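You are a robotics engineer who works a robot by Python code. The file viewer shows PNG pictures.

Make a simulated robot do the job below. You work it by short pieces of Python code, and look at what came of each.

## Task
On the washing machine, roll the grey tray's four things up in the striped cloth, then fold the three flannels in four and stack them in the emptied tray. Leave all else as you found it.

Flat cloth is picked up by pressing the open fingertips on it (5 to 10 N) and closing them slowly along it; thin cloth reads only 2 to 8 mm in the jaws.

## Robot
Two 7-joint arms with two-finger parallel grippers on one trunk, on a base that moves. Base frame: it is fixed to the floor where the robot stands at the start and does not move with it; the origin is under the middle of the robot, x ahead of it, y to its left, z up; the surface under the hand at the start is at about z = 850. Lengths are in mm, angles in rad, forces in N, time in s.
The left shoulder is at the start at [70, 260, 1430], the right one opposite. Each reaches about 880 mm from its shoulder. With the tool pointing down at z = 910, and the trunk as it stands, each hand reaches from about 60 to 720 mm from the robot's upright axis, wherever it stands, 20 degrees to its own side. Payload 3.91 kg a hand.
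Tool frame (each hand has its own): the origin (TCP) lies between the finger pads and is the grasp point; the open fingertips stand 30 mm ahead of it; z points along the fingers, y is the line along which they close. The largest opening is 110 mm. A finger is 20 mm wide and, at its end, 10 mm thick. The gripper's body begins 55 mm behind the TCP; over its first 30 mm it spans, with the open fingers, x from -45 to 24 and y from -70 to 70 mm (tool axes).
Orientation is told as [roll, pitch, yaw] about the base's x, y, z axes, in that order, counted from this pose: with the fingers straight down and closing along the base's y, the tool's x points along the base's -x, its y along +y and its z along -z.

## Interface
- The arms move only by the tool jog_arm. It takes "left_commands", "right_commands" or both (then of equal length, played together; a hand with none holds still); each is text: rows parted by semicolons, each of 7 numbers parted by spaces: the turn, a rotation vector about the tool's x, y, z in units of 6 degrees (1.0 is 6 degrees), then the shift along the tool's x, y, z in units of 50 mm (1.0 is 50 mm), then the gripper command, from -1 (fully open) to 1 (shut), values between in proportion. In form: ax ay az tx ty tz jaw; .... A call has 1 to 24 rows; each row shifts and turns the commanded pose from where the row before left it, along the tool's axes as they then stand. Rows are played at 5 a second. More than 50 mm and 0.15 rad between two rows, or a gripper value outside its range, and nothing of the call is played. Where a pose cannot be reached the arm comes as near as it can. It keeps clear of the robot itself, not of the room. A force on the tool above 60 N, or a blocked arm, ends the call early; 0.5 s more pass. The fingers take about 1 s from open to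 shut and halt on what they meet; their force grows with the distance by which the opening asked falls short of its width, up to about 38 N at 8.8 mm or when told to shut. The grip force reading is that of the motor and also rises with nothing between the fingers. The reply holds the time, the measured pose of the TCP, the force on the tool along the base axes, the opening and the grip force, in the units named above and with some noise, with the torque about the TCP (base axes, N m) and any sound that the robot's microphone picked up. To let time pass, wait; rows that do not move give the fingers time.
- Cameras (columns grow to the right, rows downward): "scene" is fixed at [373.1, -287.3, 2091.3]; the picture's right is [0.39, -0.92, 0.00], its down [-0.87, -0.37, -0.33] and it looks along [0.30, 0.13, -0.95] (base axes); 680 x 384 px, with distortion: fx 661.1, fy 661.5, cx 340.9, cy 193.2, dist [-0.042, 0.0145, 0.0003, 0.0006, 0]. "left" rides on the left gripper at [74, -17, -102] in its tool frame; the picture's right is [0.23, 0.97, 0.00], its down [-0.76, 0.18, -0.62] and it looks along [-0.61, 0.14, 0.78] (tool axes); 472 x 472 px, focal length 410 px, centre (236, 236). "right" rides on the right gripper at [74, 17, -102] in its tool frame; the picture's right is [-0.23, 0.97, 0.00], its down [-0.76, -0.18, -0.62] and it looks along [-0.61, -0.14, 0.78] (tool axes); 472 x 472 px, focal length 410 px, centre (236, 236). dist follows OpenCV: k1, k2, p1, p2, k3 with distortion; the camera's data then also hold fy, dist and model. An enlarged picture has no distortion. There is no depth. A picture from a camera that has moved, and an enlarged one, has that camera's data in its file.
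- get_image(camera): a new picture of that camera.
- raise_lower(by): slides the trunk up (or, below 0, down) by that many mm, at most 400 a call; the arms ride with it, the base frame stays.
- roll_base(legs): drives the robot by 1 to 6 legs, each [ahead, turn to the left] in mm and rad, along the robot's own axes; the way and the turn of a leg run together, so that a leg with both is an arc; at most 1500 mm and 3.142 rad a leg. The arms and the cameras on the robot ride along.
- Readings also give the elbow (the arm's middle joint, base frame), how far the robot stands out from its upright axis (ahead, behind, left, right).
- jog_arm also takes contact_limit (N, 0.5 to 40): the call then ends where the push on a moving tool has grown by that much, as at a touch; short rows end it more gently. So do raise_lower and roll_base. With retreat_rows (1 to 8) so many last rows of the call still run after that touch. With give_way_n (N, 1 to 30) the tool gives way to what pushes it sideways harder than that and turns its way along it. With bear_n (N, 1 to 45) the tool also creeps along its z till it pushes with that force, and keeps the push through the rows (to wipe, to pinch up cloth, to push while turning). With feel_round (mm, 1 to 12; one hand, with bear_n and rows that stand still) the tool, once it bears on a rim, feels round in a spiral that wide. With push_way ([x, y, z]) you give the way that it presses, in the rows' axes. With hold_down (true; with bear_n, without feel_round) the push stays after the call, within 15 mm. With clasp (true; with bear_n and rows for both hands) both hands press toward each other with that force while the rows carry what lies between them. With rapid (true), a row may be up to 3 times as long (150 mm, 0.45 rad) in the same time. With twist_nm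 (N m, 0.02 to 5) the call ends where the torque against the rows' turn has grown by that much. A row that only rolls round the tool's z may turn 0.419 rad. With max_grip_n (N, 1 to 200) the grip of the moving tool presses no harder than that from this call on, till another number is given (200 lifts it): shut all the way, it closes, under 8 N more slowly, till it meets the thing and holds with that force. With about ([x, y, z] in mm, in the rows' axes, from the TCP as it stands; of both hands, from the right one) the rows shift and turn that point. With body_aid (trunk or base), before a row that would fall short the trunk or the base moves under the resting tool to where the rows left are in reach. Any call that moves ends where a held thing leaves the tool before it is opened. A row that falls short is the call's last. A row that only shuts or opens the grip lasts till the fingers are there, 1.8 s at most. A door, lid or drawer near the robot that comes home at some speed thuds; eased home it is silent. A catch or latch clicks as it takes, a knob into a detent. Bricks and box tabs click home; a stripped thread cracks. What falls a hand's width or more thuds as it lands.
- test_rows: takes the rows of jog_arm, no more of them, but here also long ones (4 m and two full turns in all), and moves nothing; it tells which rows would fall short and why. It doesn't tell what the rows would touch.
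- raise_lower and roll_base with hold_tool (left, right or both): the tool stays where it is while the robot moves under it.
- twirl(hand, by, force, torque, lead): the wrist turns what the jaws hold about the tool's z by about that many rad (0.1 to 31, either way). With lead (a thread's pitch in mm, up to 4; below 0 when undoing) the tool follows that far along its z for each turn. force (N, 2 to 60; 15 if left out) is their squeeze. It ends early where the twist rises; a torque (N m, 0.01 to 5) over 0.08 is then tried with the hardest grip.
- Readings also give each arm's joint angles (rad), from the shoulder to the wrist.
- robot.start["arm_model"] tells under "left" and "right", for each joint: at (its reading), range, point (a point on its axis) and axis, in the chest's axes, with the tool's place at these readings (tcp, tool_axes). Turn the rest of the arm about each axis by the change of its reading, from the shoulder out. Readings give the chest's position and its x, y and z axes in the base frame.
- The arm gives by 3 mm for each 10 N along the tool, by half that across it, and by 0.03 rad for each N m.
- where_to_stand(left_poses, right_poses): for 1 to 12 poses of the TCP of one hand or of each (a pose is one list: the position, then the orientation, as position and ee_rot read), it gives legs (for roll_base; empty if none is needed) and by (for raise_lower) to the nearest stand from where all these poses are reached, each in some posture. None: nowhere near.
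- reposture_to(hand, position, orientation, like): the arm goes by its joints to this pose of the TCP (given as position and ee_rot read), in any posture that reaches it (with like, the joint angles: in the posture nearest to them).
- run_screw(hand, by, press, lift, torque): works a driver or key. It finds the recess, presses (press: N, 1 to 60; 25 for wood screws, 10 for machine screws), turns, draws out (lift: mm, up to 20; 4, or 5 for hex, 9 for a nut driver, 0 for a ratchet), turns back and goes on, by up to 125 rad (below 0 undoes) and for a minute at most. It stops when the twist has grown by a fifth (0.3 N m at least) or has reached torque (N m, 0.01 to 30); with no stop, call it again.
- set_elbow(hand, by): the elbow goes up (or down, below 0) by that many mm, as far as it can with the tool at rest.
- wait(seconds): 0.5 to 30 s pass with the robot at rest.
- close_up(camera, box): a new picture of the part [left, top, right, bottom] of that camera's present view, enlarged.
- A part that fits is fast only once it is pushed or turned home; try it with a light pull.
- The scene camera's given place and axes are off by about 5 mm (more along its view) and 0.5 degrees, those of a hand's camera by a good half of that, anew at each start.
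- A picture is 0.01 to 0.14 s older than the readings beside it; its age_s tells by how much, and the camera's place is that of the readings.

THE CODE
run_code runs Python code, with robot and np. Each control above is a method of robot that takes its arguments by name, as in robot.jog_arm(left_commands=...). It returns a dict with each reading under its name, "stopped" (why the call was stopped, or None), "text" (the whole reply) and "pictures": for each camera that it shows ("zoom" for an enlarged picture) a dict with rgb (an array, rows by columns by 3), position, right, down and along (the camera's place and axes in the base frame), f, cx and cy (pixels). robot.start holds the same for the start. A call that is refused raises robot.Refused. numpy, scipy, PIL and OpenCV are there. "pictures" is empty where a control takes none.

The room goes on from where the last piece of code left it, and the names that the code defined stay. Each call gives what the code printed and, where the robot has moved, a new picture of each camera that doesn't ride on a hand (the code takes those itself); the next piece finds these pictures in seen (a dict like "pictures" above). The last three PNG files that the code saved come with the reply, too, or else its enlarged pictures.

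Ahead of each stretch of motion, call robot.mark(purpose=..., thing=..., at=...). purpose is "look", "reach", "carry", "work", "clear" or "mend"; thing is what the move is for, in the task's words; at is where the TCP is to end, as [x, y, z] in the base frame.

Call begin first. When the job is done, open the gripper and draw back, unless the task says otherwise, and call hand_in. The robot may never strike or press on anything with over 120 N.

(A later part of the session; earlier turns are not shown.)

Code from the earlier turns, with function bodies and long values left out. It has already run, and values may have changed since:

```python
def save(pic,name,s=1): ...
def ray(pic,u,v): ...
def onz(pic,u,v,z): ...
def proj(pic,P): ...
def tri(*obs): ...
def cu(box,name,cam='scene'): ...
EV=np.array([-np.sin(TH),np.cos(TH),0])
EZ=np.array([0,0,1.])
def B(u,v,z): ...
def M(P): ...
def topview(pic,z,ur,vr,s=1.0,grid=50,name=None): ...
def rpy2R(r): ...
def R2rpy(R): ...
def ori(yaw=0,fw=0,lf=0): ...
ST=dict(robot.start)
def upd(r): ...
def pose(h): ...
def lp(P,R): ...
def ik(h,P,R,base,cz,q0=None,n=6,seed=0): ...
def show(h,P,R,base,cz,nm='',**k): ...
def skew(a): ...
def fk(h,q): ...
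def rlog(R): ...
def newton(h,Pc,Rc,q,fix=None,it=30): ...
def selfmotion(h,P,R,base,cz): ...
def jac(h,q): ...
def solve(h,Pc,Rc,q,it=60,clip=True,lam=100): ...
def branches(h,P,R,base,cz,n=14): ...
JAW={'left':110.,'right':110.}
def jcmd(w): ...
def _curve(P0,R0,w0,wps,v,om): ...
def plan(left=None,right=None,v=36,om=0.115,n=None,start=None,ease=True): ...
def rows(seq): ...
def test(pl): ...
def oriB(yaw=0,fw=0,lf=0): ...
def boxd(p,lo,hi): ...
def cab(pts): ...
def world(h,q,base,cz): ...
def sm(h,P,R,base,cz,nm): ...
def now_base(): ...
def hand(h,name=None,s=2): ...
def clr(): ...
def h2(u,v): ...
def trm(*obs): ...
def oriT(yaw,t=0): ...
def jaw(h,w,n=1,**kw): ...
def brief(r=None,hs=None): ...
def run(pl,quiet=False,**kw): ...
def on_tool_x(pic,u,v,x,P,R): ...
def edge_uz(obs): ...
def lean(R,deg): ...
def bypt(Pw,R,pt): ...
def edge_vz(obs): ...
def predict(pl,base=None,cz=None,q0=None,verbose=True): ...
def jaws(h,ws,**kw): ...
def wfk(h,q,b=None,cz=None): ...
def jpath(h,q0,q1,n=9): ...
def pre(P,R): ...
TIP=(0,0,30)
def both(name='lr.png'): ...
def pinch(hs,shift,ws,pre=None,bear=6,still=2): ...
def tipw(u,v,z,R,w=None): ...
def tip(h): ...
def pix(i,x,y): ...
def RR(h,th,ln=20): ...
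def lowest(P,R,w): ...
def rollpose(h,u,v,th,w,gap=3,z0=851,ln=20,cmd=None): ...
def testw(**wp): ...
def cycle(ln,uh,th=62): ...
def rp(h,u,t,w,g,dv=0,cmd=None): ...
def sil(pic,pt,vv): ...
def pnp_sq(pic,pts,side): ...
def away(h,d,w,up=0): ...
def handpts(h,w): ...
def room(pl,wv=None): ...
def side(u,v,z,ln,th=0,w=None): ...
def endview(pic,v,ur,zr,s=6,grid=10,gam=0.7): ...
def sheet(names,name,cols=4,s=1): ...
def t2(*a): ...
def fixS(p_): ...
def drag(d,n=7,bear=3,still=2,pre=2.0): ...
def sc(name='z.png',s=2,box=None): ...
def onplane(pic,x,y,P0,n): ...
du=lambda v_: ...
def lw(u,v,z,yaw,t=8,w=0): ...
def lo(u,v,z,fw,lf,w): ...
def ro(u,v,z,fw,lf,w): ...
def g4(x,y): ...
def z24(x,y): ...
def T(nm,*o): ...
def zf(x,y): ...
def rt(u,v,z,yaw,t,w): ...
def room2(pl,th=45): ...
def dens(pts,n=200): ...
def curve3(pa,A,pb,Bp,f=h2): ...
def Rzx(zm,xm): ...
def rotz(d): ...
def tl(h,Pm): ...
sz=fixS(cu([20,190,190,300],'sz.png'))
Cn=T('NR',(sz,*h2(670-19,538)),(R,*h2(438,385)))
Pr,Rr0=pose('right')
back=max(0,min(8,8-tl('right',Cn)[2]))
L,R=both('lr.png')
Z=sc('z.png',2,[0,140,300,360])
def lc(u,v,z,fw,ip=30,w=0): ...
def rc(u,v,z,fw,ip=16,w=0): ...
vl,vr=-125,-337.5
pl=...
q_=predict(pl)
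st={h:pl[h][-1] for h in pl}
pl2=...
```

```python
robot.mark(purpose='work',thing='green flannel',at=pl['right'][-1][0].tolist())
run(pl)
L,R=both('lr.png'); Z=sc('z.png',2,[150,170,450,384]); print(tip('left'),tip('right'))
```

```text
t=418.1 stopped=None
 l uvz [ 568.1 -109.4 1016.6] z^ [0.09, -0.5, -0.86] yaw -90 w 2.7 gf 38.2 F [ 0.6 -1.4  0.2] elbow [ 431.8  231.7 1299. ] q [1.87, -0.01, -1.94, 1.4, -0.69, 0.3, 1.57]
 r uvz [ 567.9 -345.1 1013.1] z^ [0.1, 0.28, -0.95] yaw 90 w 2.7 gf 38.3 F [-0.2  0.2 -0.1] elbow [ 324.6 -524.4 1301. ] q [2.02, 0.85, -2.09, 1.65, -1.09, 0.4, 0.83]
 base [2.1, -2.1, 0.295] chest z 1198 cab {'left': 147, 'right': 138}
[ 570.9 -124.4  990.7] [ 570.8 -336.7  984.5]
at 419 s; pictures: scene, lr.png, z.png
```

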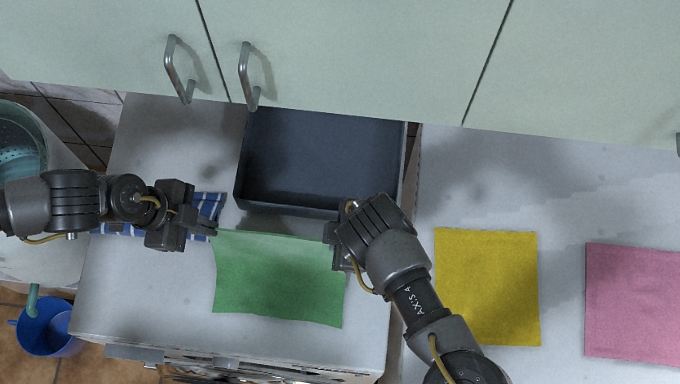

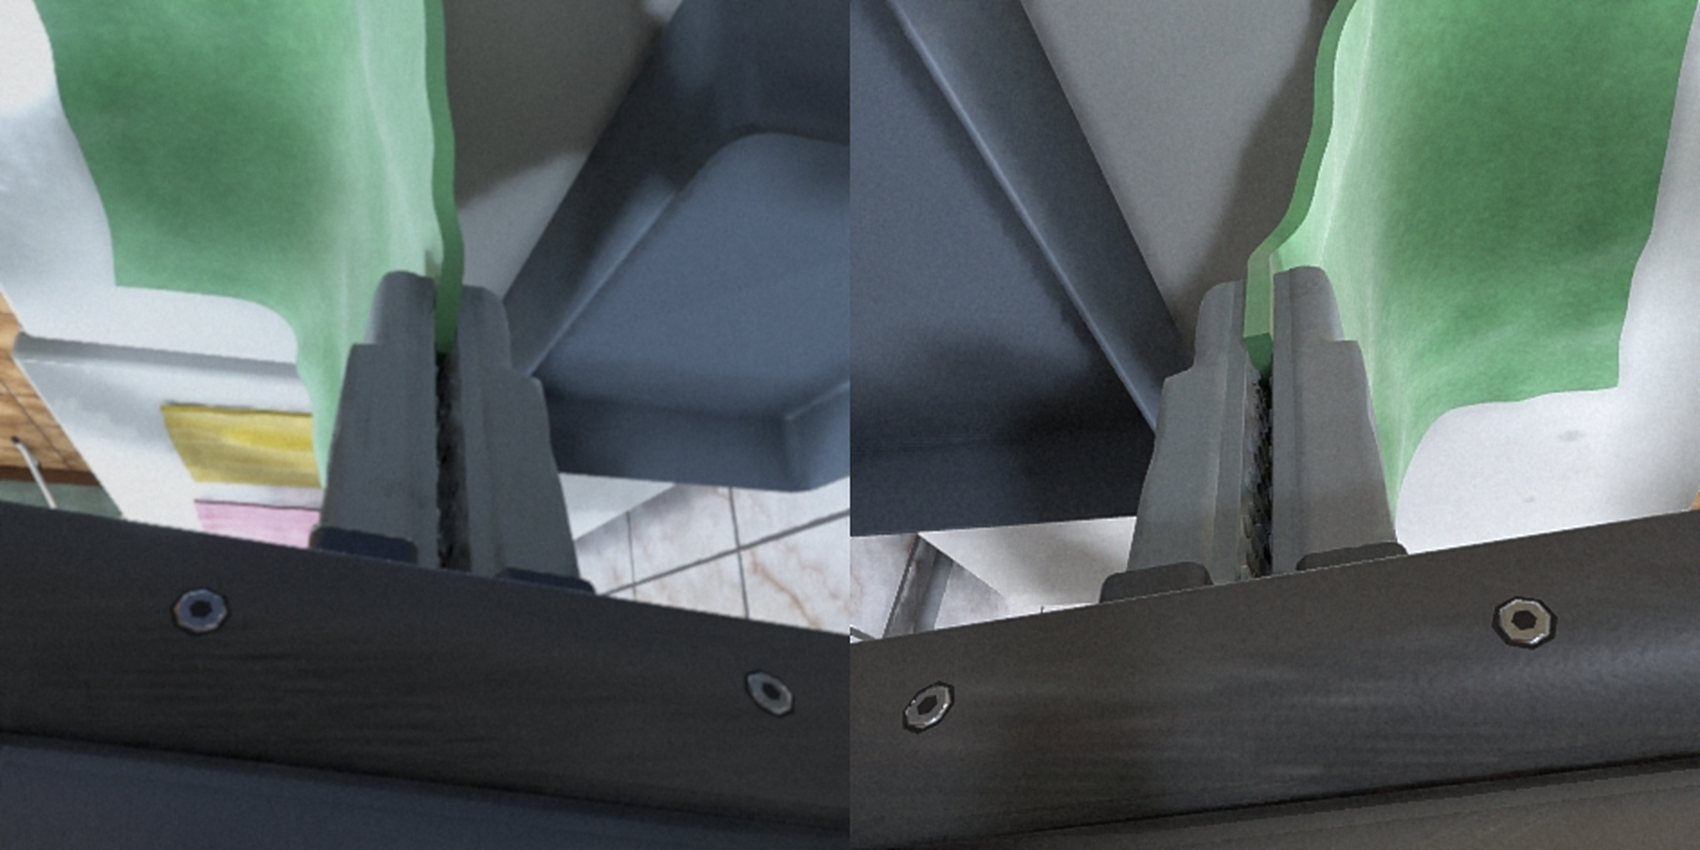

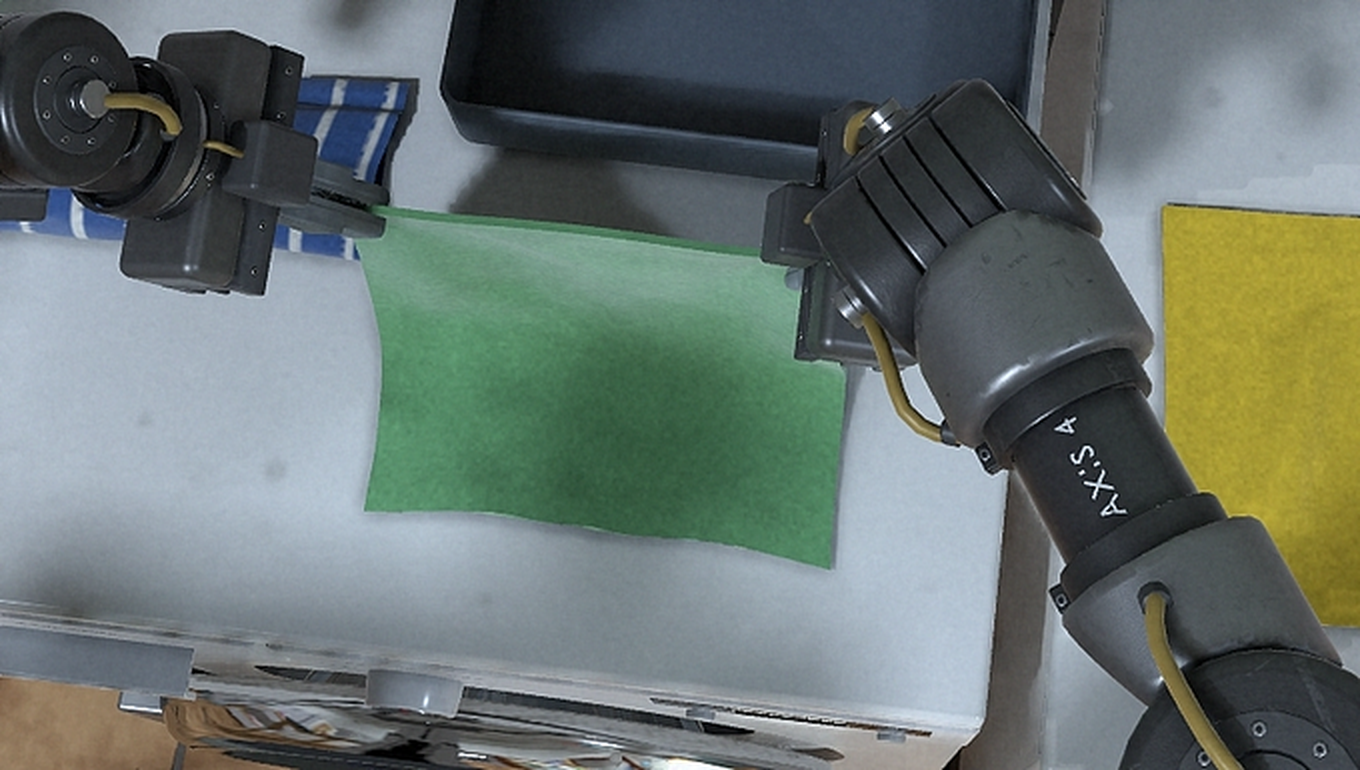

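```python
print('right corner by L',np.round(M(onz(L,*pix(0,116,286),855)),1),'by scene',np.round(M(onz(Z,*h2(832,569),855)),1))
print('left corner by R',np.round(M(onz(R,*pix(1,1618,386),855)),1),'by scene',np.round(M(onz(Z,*h2(365,511),855)),1))
for x,y in [(480,513),(600,528),(730,545)]: print(np.round(M(onz(Z,*h2(x,y),855)),1))
# held corners on the jaw mid plane
for h,pic,i,pts in(('left',L,0,[(446,352),(450,290)]),('right',R,1,[(1255,337),(1258,257),(1262,378)])):
    P,Rr_=pose(h)
    for x,y in pts:
        X=onplane(pic,*pix(i,x,y),P,Rr_[:,1]); print(h,np.round(Rr_.T@(X-P),1),np.round(M(X),1))
```

```text
right corner by L [ 447.4 -369.3  855. ] by scene [ 446.6 -365.8  855. ]
left corner by R [ 445.4 -117.   855. ] by scene [ 447.3 -120.9  855. ]
[ 453.4 -180.5  855. ]
[ 453.1 -243.7  855. ]
[ 452.5 -311.9  855. ]
left [11.8 -0.  -3.6] [ 568.3  -97.4 1013.9]
left [15.8 -0.   9.6] [ 569.7 -100.6 1000.5]
right [14.8 -0.  -4. ] [ 568.  -360.4 1012.7]
right [15.1 -0.  23.7] [ 570.6 -352.9  986.3]
right [ 9.9  0.  -8.4] [ 567.4 -357.  1018.3]
at 419 s; pictures: none, as the robot has not moved
```

```python
vl,vr=-141,-349.5
pl=plan(left=[lc(558,-131,958,20),lc(522,-138,918,34),lc(479,vl,878,42)],right=[rc(558,-341.5,953,20),rc(522,-347,914,34),rc(481,vr,877,42)],v=22)
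predict(pl); room(pl); test(pl)
robot.mark(purpose='work',thing='green flannel',at=pl['right'][-1][0].tolist())
run(pl)
L,R=both('lr.png'); Z=sc('z.png',2,[150,170,450,384]); print(tip('left'),tip('right'))
```

```text
pred left min cab 148 at 0 max err 0.3 [1.7, -0.19, -2.15, 1.93, -0.65, -0.91, 1.68] [ 435.   166.  1228.6]
pred right min cab 140 at 0 max err 0.0 [1.62, 1.37, -2.17, 2.29, -0.3, -0.56, 0.36] [ 180.1 -626.2 1186.2]
room left {}
room right {}
TEST (10 rows): every row is in reach
t=421.2 stopped=None
 l uvz [ 461.7 -125.7  897.7] z^ [0.58, -0.5, -0.64] yaw -90 w 2.7 gf 38.3 F [ 0.7 -1.  -0.3] elbow [ 436.2  175.3 1219. ] q [1.67, -0.17, -2.11, 1.92, -0.67, -0.92, 1.64]
 r uvz [ 460.9 -357.8  898.6] z^ [0.64, 0.28, -0.71] yaw 90 w 2.7 gf 38.2 F [-0.1  0.3  0.1] elbow [ 175.7 -624.8 1185. ] q [1.61, 1.37, -2.15, 2.29, -0.31, -0.55, 0.36]
 base [2.1, -2.1, 0.295] chest z 1198 cab {'left': 242, 'right': 407}
[ 479.  -140.8  878.4] [ 480.2 -349.5  877.2]
at 421 s; pictures: scene, lr.png, z.png
```

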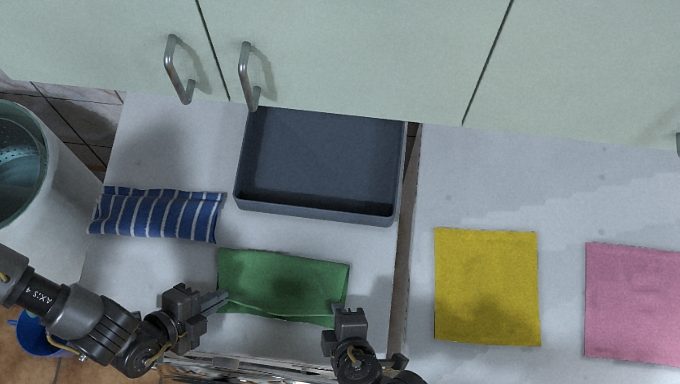

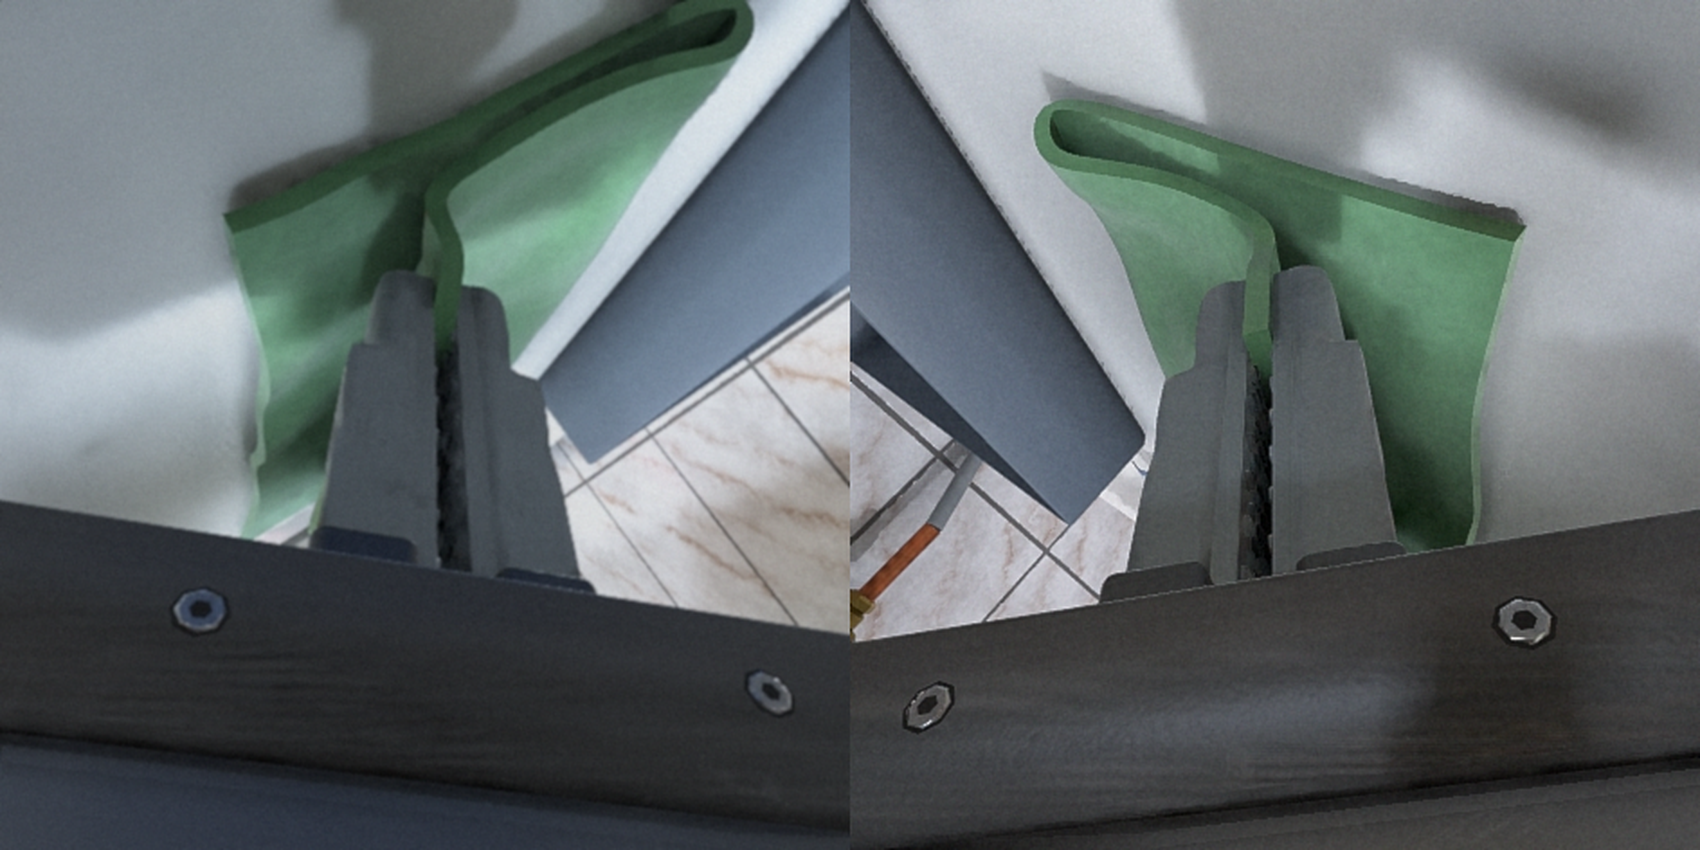

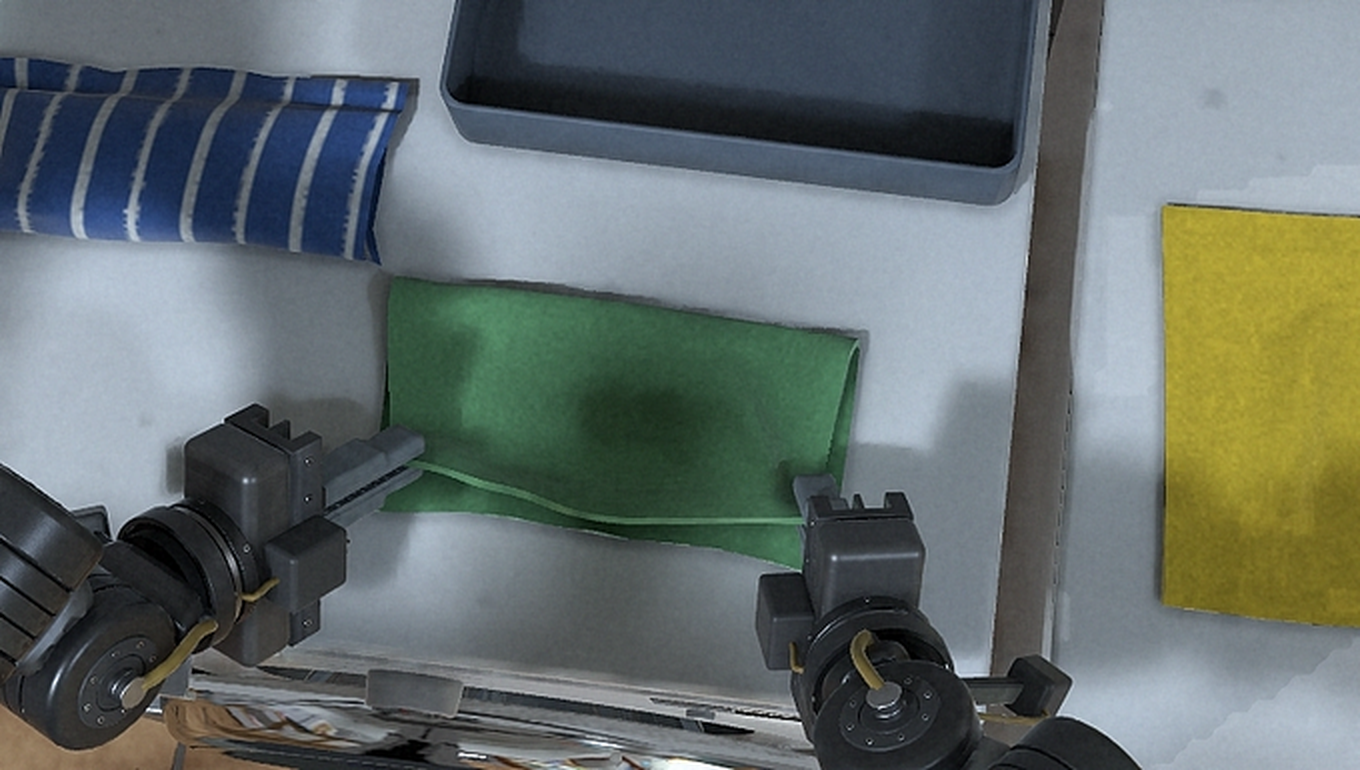

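```python
def arc(P): P=np.array(P); return np.linalg.norm(np.diff(P,axis=0),axis=1).sum()
for nm,pic,i,bot,top,v0,v1 in(('R',R,1,[(1520,232),(1380,200),(1230,152),(1080,106),(1050,110),(1041,132)],[(1041,132),(1060,158),(1150,173),(1215,198),(1255,225),(1268,255),(1257,262),(1255,337)],-369,-370),
                        ('L',L,0,[(228,222),(330,182),(480,120),(620,45),(720,0),(745,15)],[(745,15),(730,48),(640,72),(540,120),(450,180),(435,205),(452,255),(446,352)],-118,-116)):
    b_=[M(onplane(pic,*pix(i,x,y),B(0,v0,0),EV)) for x,y in bot]; t_=[M(onplane(pic,*pix(i,x,y),B(0,v1,0),EV)) for x,y in top]
    print(nm,np.round(b_).tolist(),np.round(t_).tolist(),arc(b_),arc(t_))
for x,y,z in[(392,278,866),(858,340,866),(620,300,866),(610,521,868),(620,533,855)]: print(np.round(M(onz(Z,*h2(x,y),z)),1))
```

```text
R [[438.0, -369.0, 857.0], [465.0, -369.0, 859.0], [502.0, -369.0, 859.0], [551.0, -369.0, 859.0], [558.0, -369.0, 863.0], [553.0, -369.0, 870.0]] [[551.0, -370.0, 871.0], [538.0, -370.0, 876.0], [513.0, -370.0, 872.0], [494.0, -370.0, 872.0], [482.0, -370.0, 875.0], [474.0, -370.0, 880.0], [475.0, -370.0, 883.0], [464.0, -370.0, 897.0]] 129.77973175277202 100.67735483004574
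L [[447.0, -118.0, 857.0], [467.0, -118.0, 857.0], [500.0, -118.0, 858.0], [540.0, -118.0, 855.0], [573.0, -118.0, 855.0], [576.0, -118.0, 861.0]] [[572.0, -116.0, 862.0], [562.0, -116.0, 868.0], [537.0, -116.0, 864.0], [510.0, -116.0, 864.0], [485.0, -116.0, 868.0], [480.0, -116.0, 871.0], [476.0, -116.0, 881.0], [465.0, -116.0, 895.0]] 132.1276861155069 124.44520431536809
[ 569.4 -115.   866. ]
[ 565.4 -365.5  866. ]
[ 571.9 -237.4  866. ]
[ 455.5 -249.7  868. ]
[ 451.8 -254.4  855. ]
at 421 s; pictures: none, as the robot has not moved
```

```python
pl0=plan(left=[lc(476,vl,877,42)],right=[rc(477,vr,876,42)],n=1,ease=False)
st={h:(pl0[h][-1][0],pl0[h][-1][1],18) for h in pl0}
pl=plan(left=[lc(450,-118,900,40,30,24),lc(425,-60,945,28,22,30),lc(420,10,985,14,14,34),lc(425,40,1000,10,10,36)],
        right=[rc(450,-362,903,40,16,24),tipw(455,-340,940,ori(65,24,8),45),tipw(490,-280,935,ori(28,8,2),66),tipw(508,-248,900,ori(0,0,0),70)],v=30,om=0.13,start=st)
predict(pl); room(pl); test({h:pl0[h]+pl[h][1:] for h in pl})
```

```text
pred left min cab 233 at 4 max err 0.3 [2.08, 0.2, -1.86, 2.21, -1.04, 0.06, 1.99] [ 400.7  309.  1373.5]
pred right min cab 190 at 16 max err 0.1 [1.84, 0.58, -2.03, 1.89, -1.21, 0.12, 2.86] [ 399.3 -442.7 1273.9]
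room left {('finger', 'machine'): (np.float64(12.0), 0.0)}
room right {('finger', 'machine'): (np.float64(12.3), 0.0)}
TEST (18 rows): every row is in reach
at 421 s; pictures: scene
```

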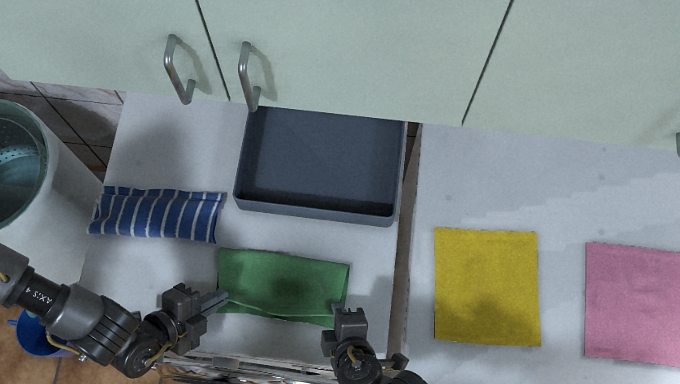

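```python
robot.mark(purpose='clear',thing='green flannel',at=pl['left'][-1][0].tolist())
run(pl0,quiet=True); jaw(['left','right'],18)
robot.mark(purpose='reach',thing='middle of the green flannel',at=pl['right'][-1][0].tolist())
run(pl)
L,R=both('lr.png'); Z=sc('z.png',2,[150,170,450,384]); print(tip('left'),tip('right'))
```

```text
t=426.4 stopped=None
 l uvz [ 419.2   44.2 1029.4] z^ [0.18, -0.17, -0.97] yaw -90 w 36.7 gf 0.0 F [ 0.2 -0.9  0. ] elbow [ 404.4  309.5 1366. ] q [2.05, 0.2, -1.82, 2.2, -1.08, 0.06, 1.99]
 r uvz [ 507.8 -247.3  929.7] z^ [0.0, -0.0, -1.0] yaw 0 w 69.4 gf 0.1 F [-0.1  0.2  0.1] elbow [ 398.3 -442.7 1266. ] q [1.81, 0.59, -1.98, 1.88, -1.26, 0.1, 2.85]
 base [2.0, -2.1, 0.295] chest z 1198 cab {'left': 274, 'right': 189}
[ 424.5   39.1 1000.3] [ 507.9 -247.4  899.7]
at 426 s; pictures: scene, lr.png, z.png
```

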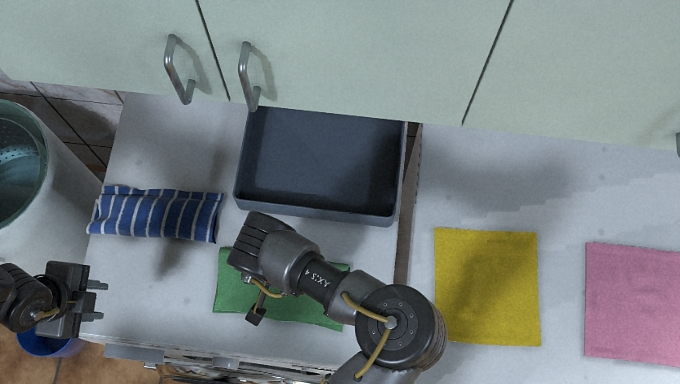

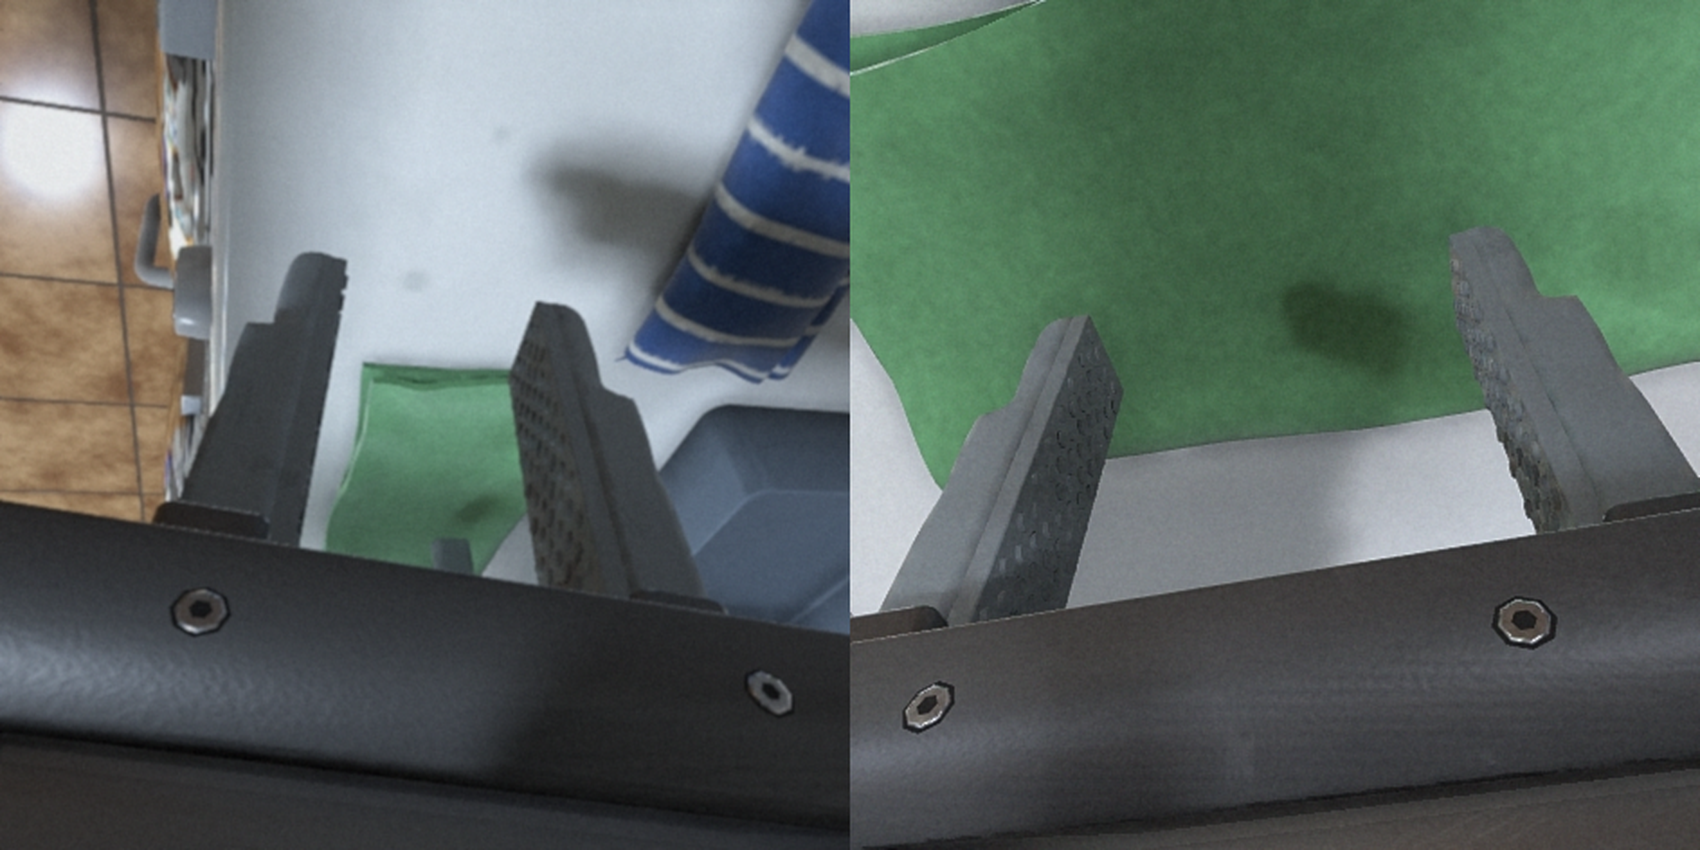

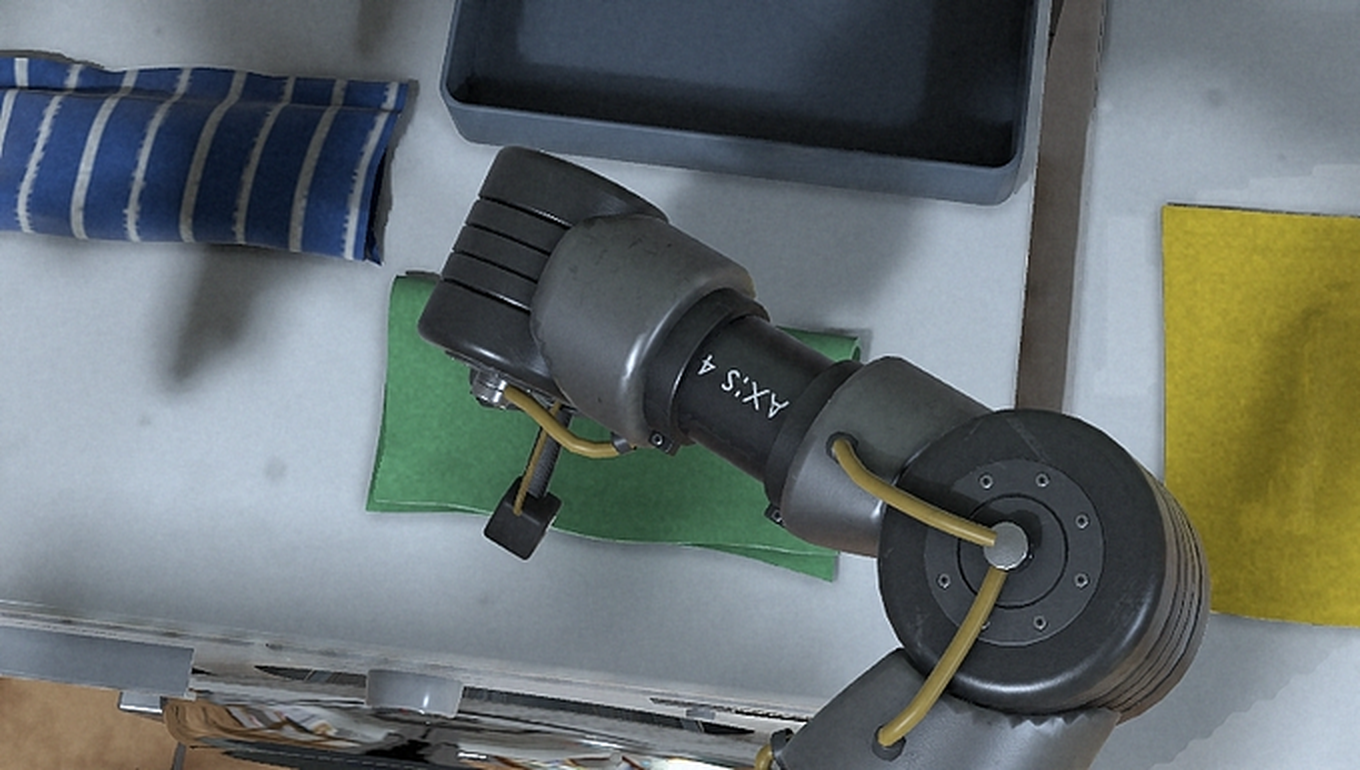

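```python
ACT=['right']
pl=plan(right=[tipw(511,-248.5,863,ori(0,0,0),70)],v=18)
robot.mark(purpose='reach',thing='middle of the green flannel',at=pl['right'][-1][0].tolist())
run(pl,quiet=True)
def pinch2(hs,ws,pre=2.5,bear=6,still=2,shift=None,tail=1):
    cmd={}
    for h in hs:
        P,R_=pose(h); w0=JAW[h]; rw=['0 0 0 %.4f %.4f %.4f %.4f'%(*(R_.T@(-pre*EZ)/50),jcmd(w0))]+['0 0 0 0 0 0 %.4f'%jcmd(w0)]*still; wp=w0
        for w in ws:
            t=R_.T@shift[h]*((wp-w)/(w0-ws[-1]))/50 if shift else np.zeros(3); wp=w
            rw.append('0 0 0 %.4f %.4f %.4f %.4f'%(*t,jcmd(w)))
        rw+=['0 0 0 0 0 0 %.4f'%jcmd(ws[-1])]*tail; cmd[h+'_commands']='; '.join(rw); JAW[h]=ws[-1]
    r=upd(robot.jog_arm(**cmd,bear_n=bear))
    extra=[l for l in r['text'].split('\n') if not any(l.startswith(k_) for k_ in robot.start.keys()) and 'joints allow' not in l]
    if extra: print('  >>',' | '.join(extra))
    brief(r); return r
pinch2(['right'],[63,56,49,42,35,28,21,15],bear=6)
L,R=both('lr.png'); Z=sc('z.png',2,[150,170,450,384]); print(tip('right'))
```

```text
>> left_mean force: [0.27, -0.58, 0.13] | right_mean force: [0.09, 0.03, 5.21]
t=431.9 stopped=None
 r uvz [ 511.6 -247.7  886.6] z^ [0.0, 0.0, -1.0] yaw 0 w 15.2 gf 4.3 F [0.9 0.  5.4] elbow [ 404.5 -439.3 1238. ] q [1.73, 0.58, -2.02, 1.82, -1.19, 0.04, 2.8]
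 base [2.1, -2.1, 0.295] chest z 1199 cab {'left': 274, 'right': 214}
[ 511.7 -247.6  856.6]
at 432 s; pictures: scene, lr.png, z.png
```

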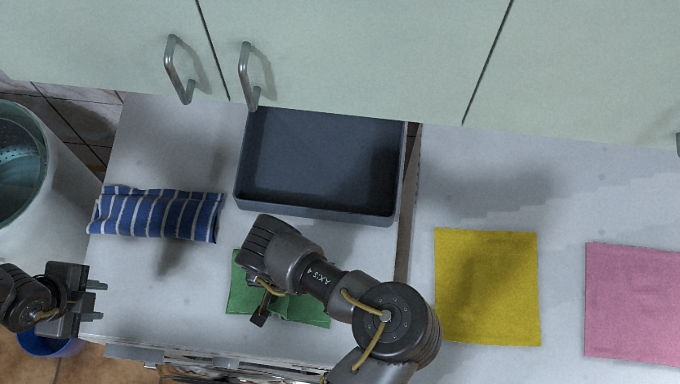

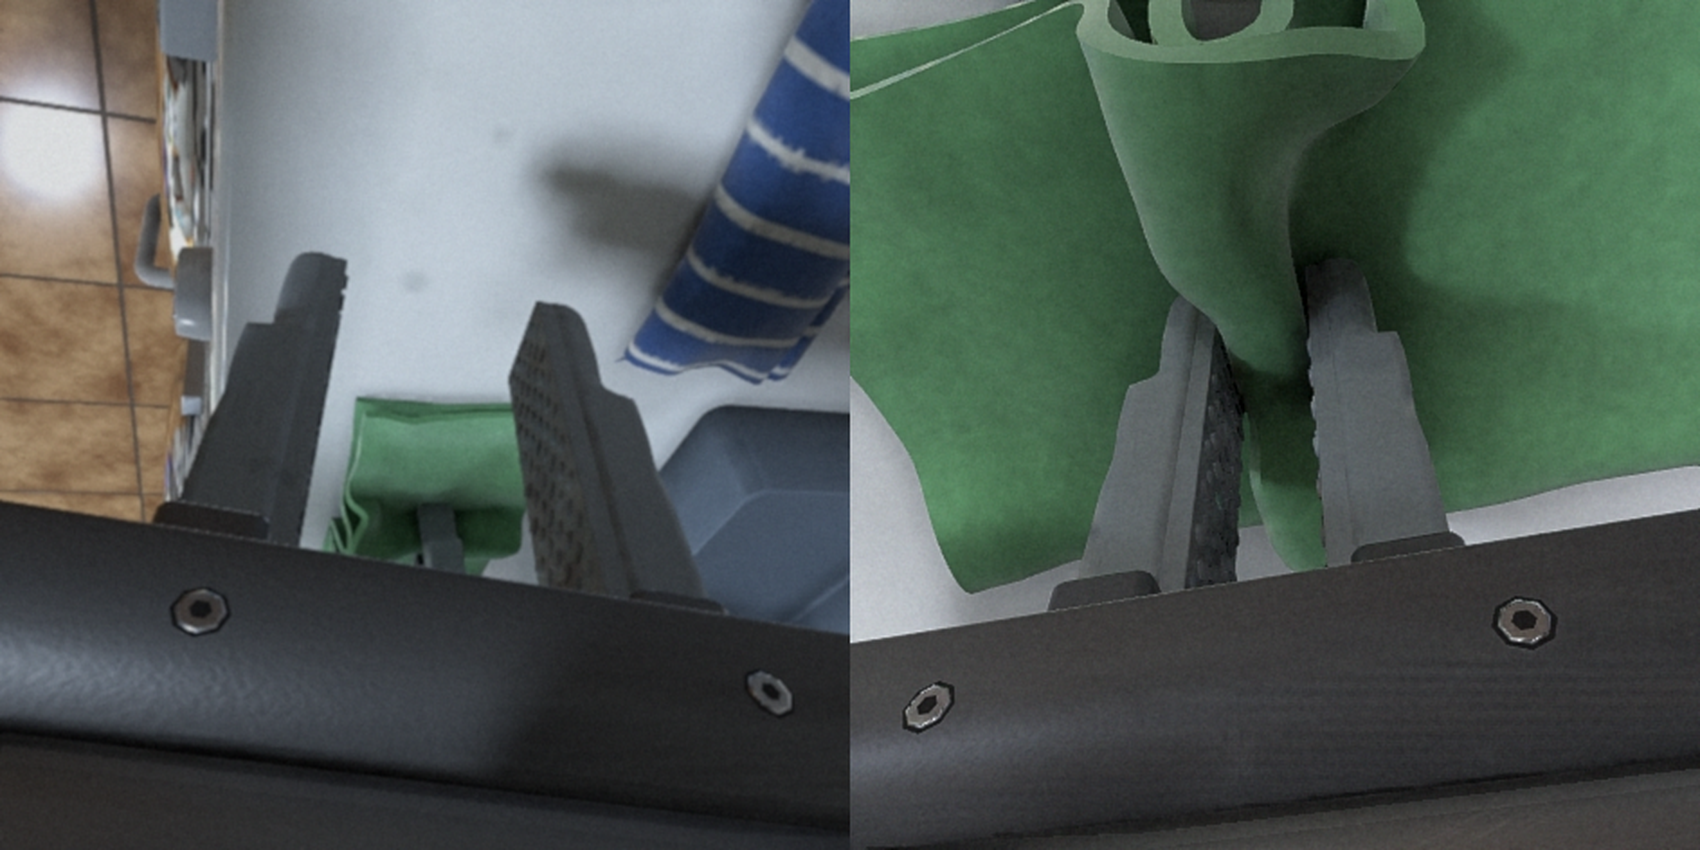

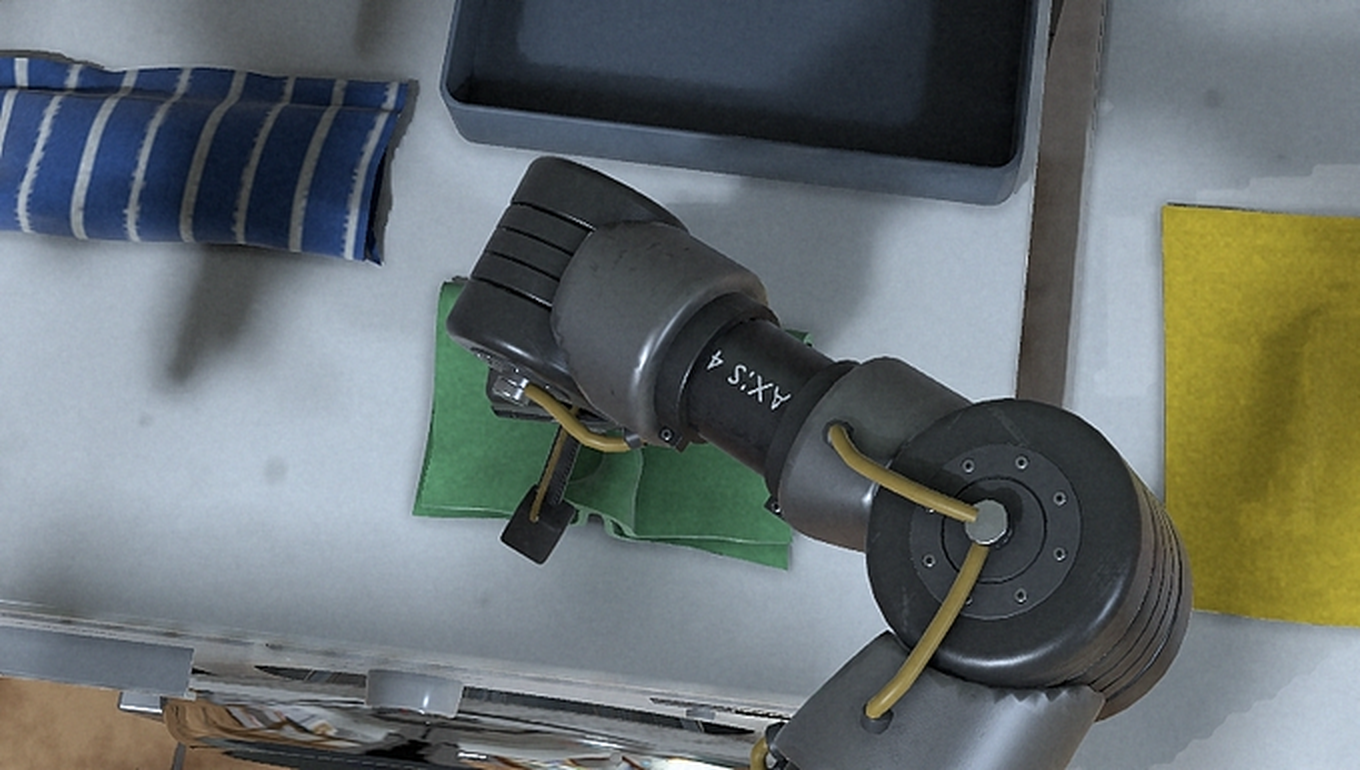

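```python
jaw('right',10); brief()
w=10
pl=plan(right=[tipw(511,-248,915,ori(0,0,0),w),tipw(514,-252,970,ori(14,0,0),w),tipw(535,-270,1020,ori(52,8,0),w),tipw(575,-285,1040,ori(90,26,0),w)],v=26,om=0.13)
predict(pl); room(pl); room2(pl,80); test(pl)
robot.mark(purpose='work',thing='green flannel',at=pl['right'][-1][0].tolist())
if ST['right_grasp_force']>7: run(pl)
L,R=both('lr.png'); Z=sc('z.png',2,[150,130,450,344]); print(tip('right'))
```

```text
t=432.7 stopped=None
 r uvz [ 511.5 -247.5  886.4] z^ [0.01, 0.0, -1.0] yaw 0 w 12.9 gf 9.7 F [ 1.1 -0.1  6.9] elbow [ 404.2 -440.3 1238. ] q [1.73, 0.58, -2.02, 1.83, -1.19, 0.03, 2.81]
 base [2.1, -2.1, 0.295] chest z 1199 cab {'left': 274, 'right': 214}
pred right min cab 140 at 8 max err 0.2 [2.14, 0.72, -2.02, 2.04, -1.2, -0.09, 1.29] [ 338.5 -488.1 1351.2]
room right {('finger', 'machine'): (np.float64(6.8), 0.0)}
cupboard right {}
TEST (17 rows): every row is in reach
t=436.6 stopped=None
 r uvz [ 563.  -285.1 1063.3] z^ [0.43, -0.0, -0.9] yaw 90 w 11.7 gf 5.7 F [-0.1  0.2 -0.4] elbow [ 335.9 -481.8 1358. ] q [2.17, 0.71, -2.09, 2.03, -1.16, -0.08, 1.28]
 base [2.1, -2.1, 0.295] chest z 1198 cab {'left': 274, 'right': 171}
[ 576.  -285.2 1036.2]
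at 437 s; pictures: scene, lr.png, z.png
```

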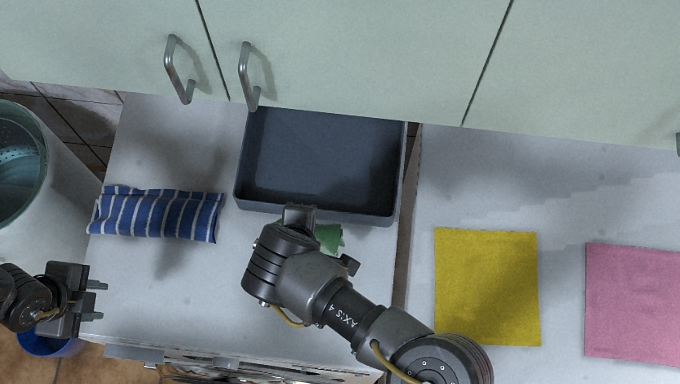

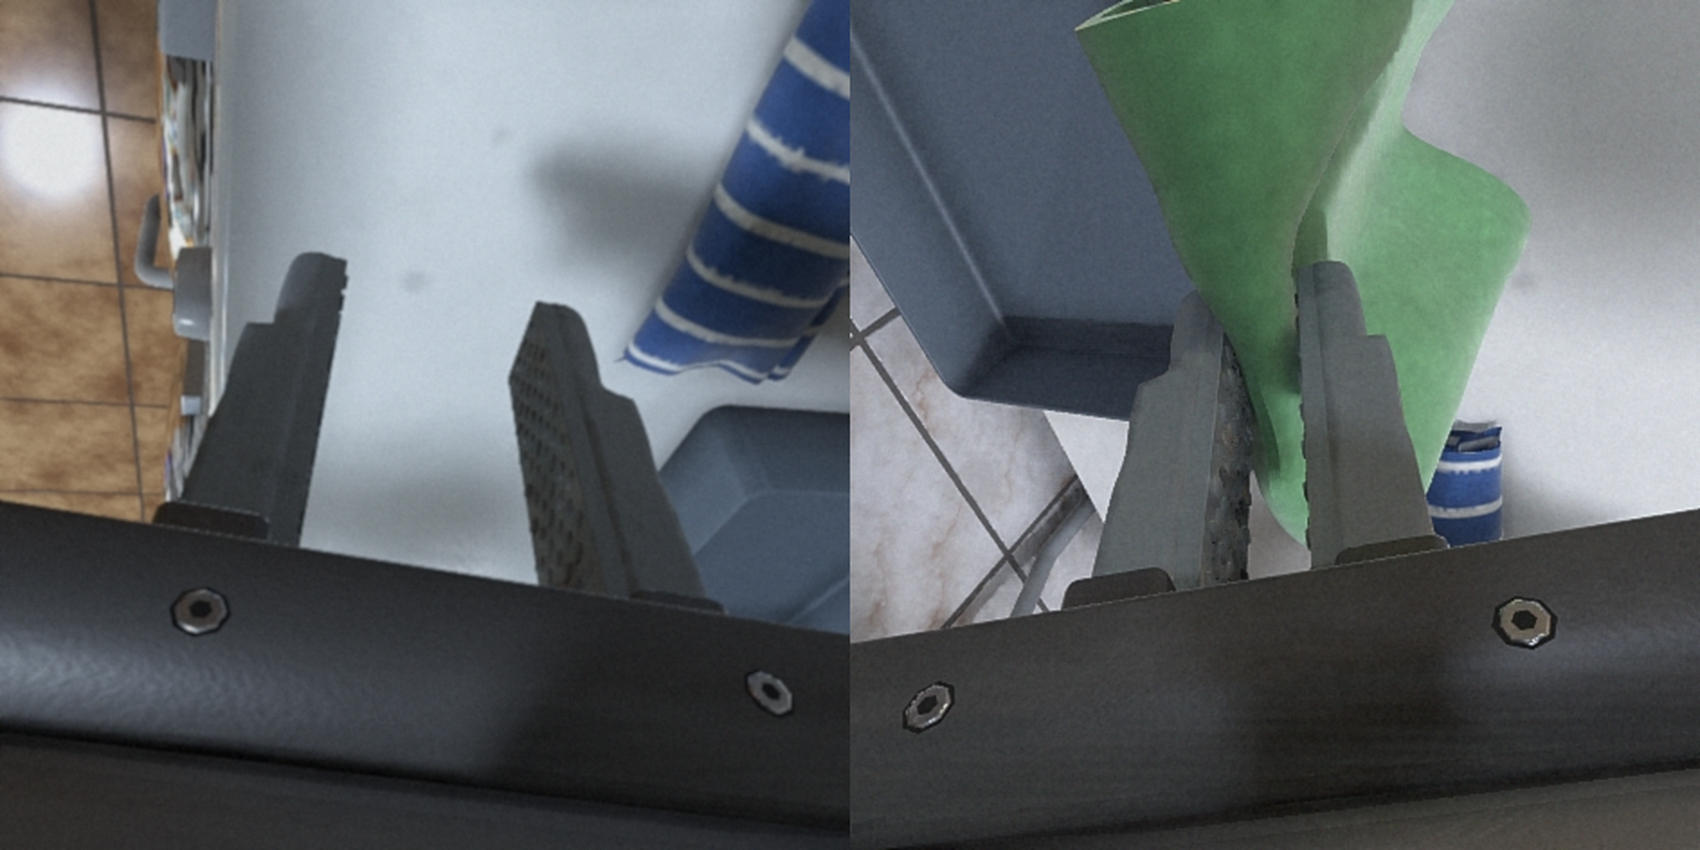

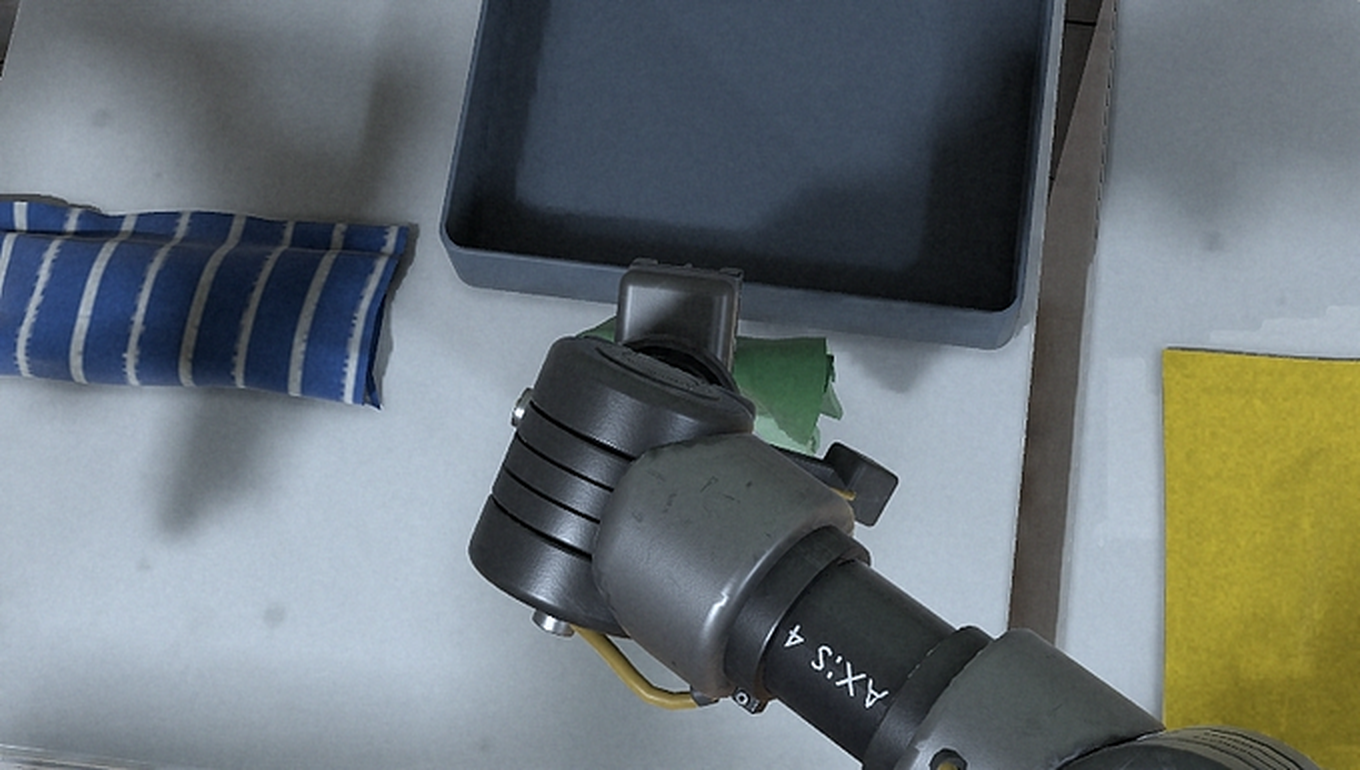

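```python
for x,y in[(1530,215),(1500,170),(1405,128)]:
    print([np.round(M(onplane(R,*pix(1,x,y),B(0,v,0),EV))).tolist() for v in(-220,-230,-260,-290)])
for x,y in[(826,340),(815,455),(843,415),(600,322)]:
    print([np.round(M(onz(Z,*h2(x,y),z))).tolist() for z in(950,1060)])
zz=fixS(cu([290,200,370,280],'zz.png')); save(zz,'zz.png',2)
ze=cu([310,215,380,280],'ze.png','right'); save(ze,'ze.png',2)
```

```text
[[562.0, -220.0, 857.0], [558.0, -230.0, 878.0], [545.0, -260.0, 941.0], [532.0, -290.0, 1004.0]]
[[584.0, -220.0, 810.0], [579.0, -230.0, 835.0], [561.0, -260.0, 908.0], [544.0, -290.0, 981.0]]
[[651.0, -220.0, 744.0], [641.0, -230.0, 774.0], [609.0, -260.0, 861.0], [577.0, -290.0, 948.0]]
[[618.0, -342.0, 950.0], [586.0, -346.0, 1060.0]]
[[558.0, -344.0, 950.0], [532.0, -348.0, 1060.0]]
[[580.0, -355.0, 950.0], [552.0, -358.0, 1060.0]]
[[614.0, -228.0, 950.0], [582.0, -243.0, 1060.0]]
at 437 s; pictures: zz.png, ze.png
```

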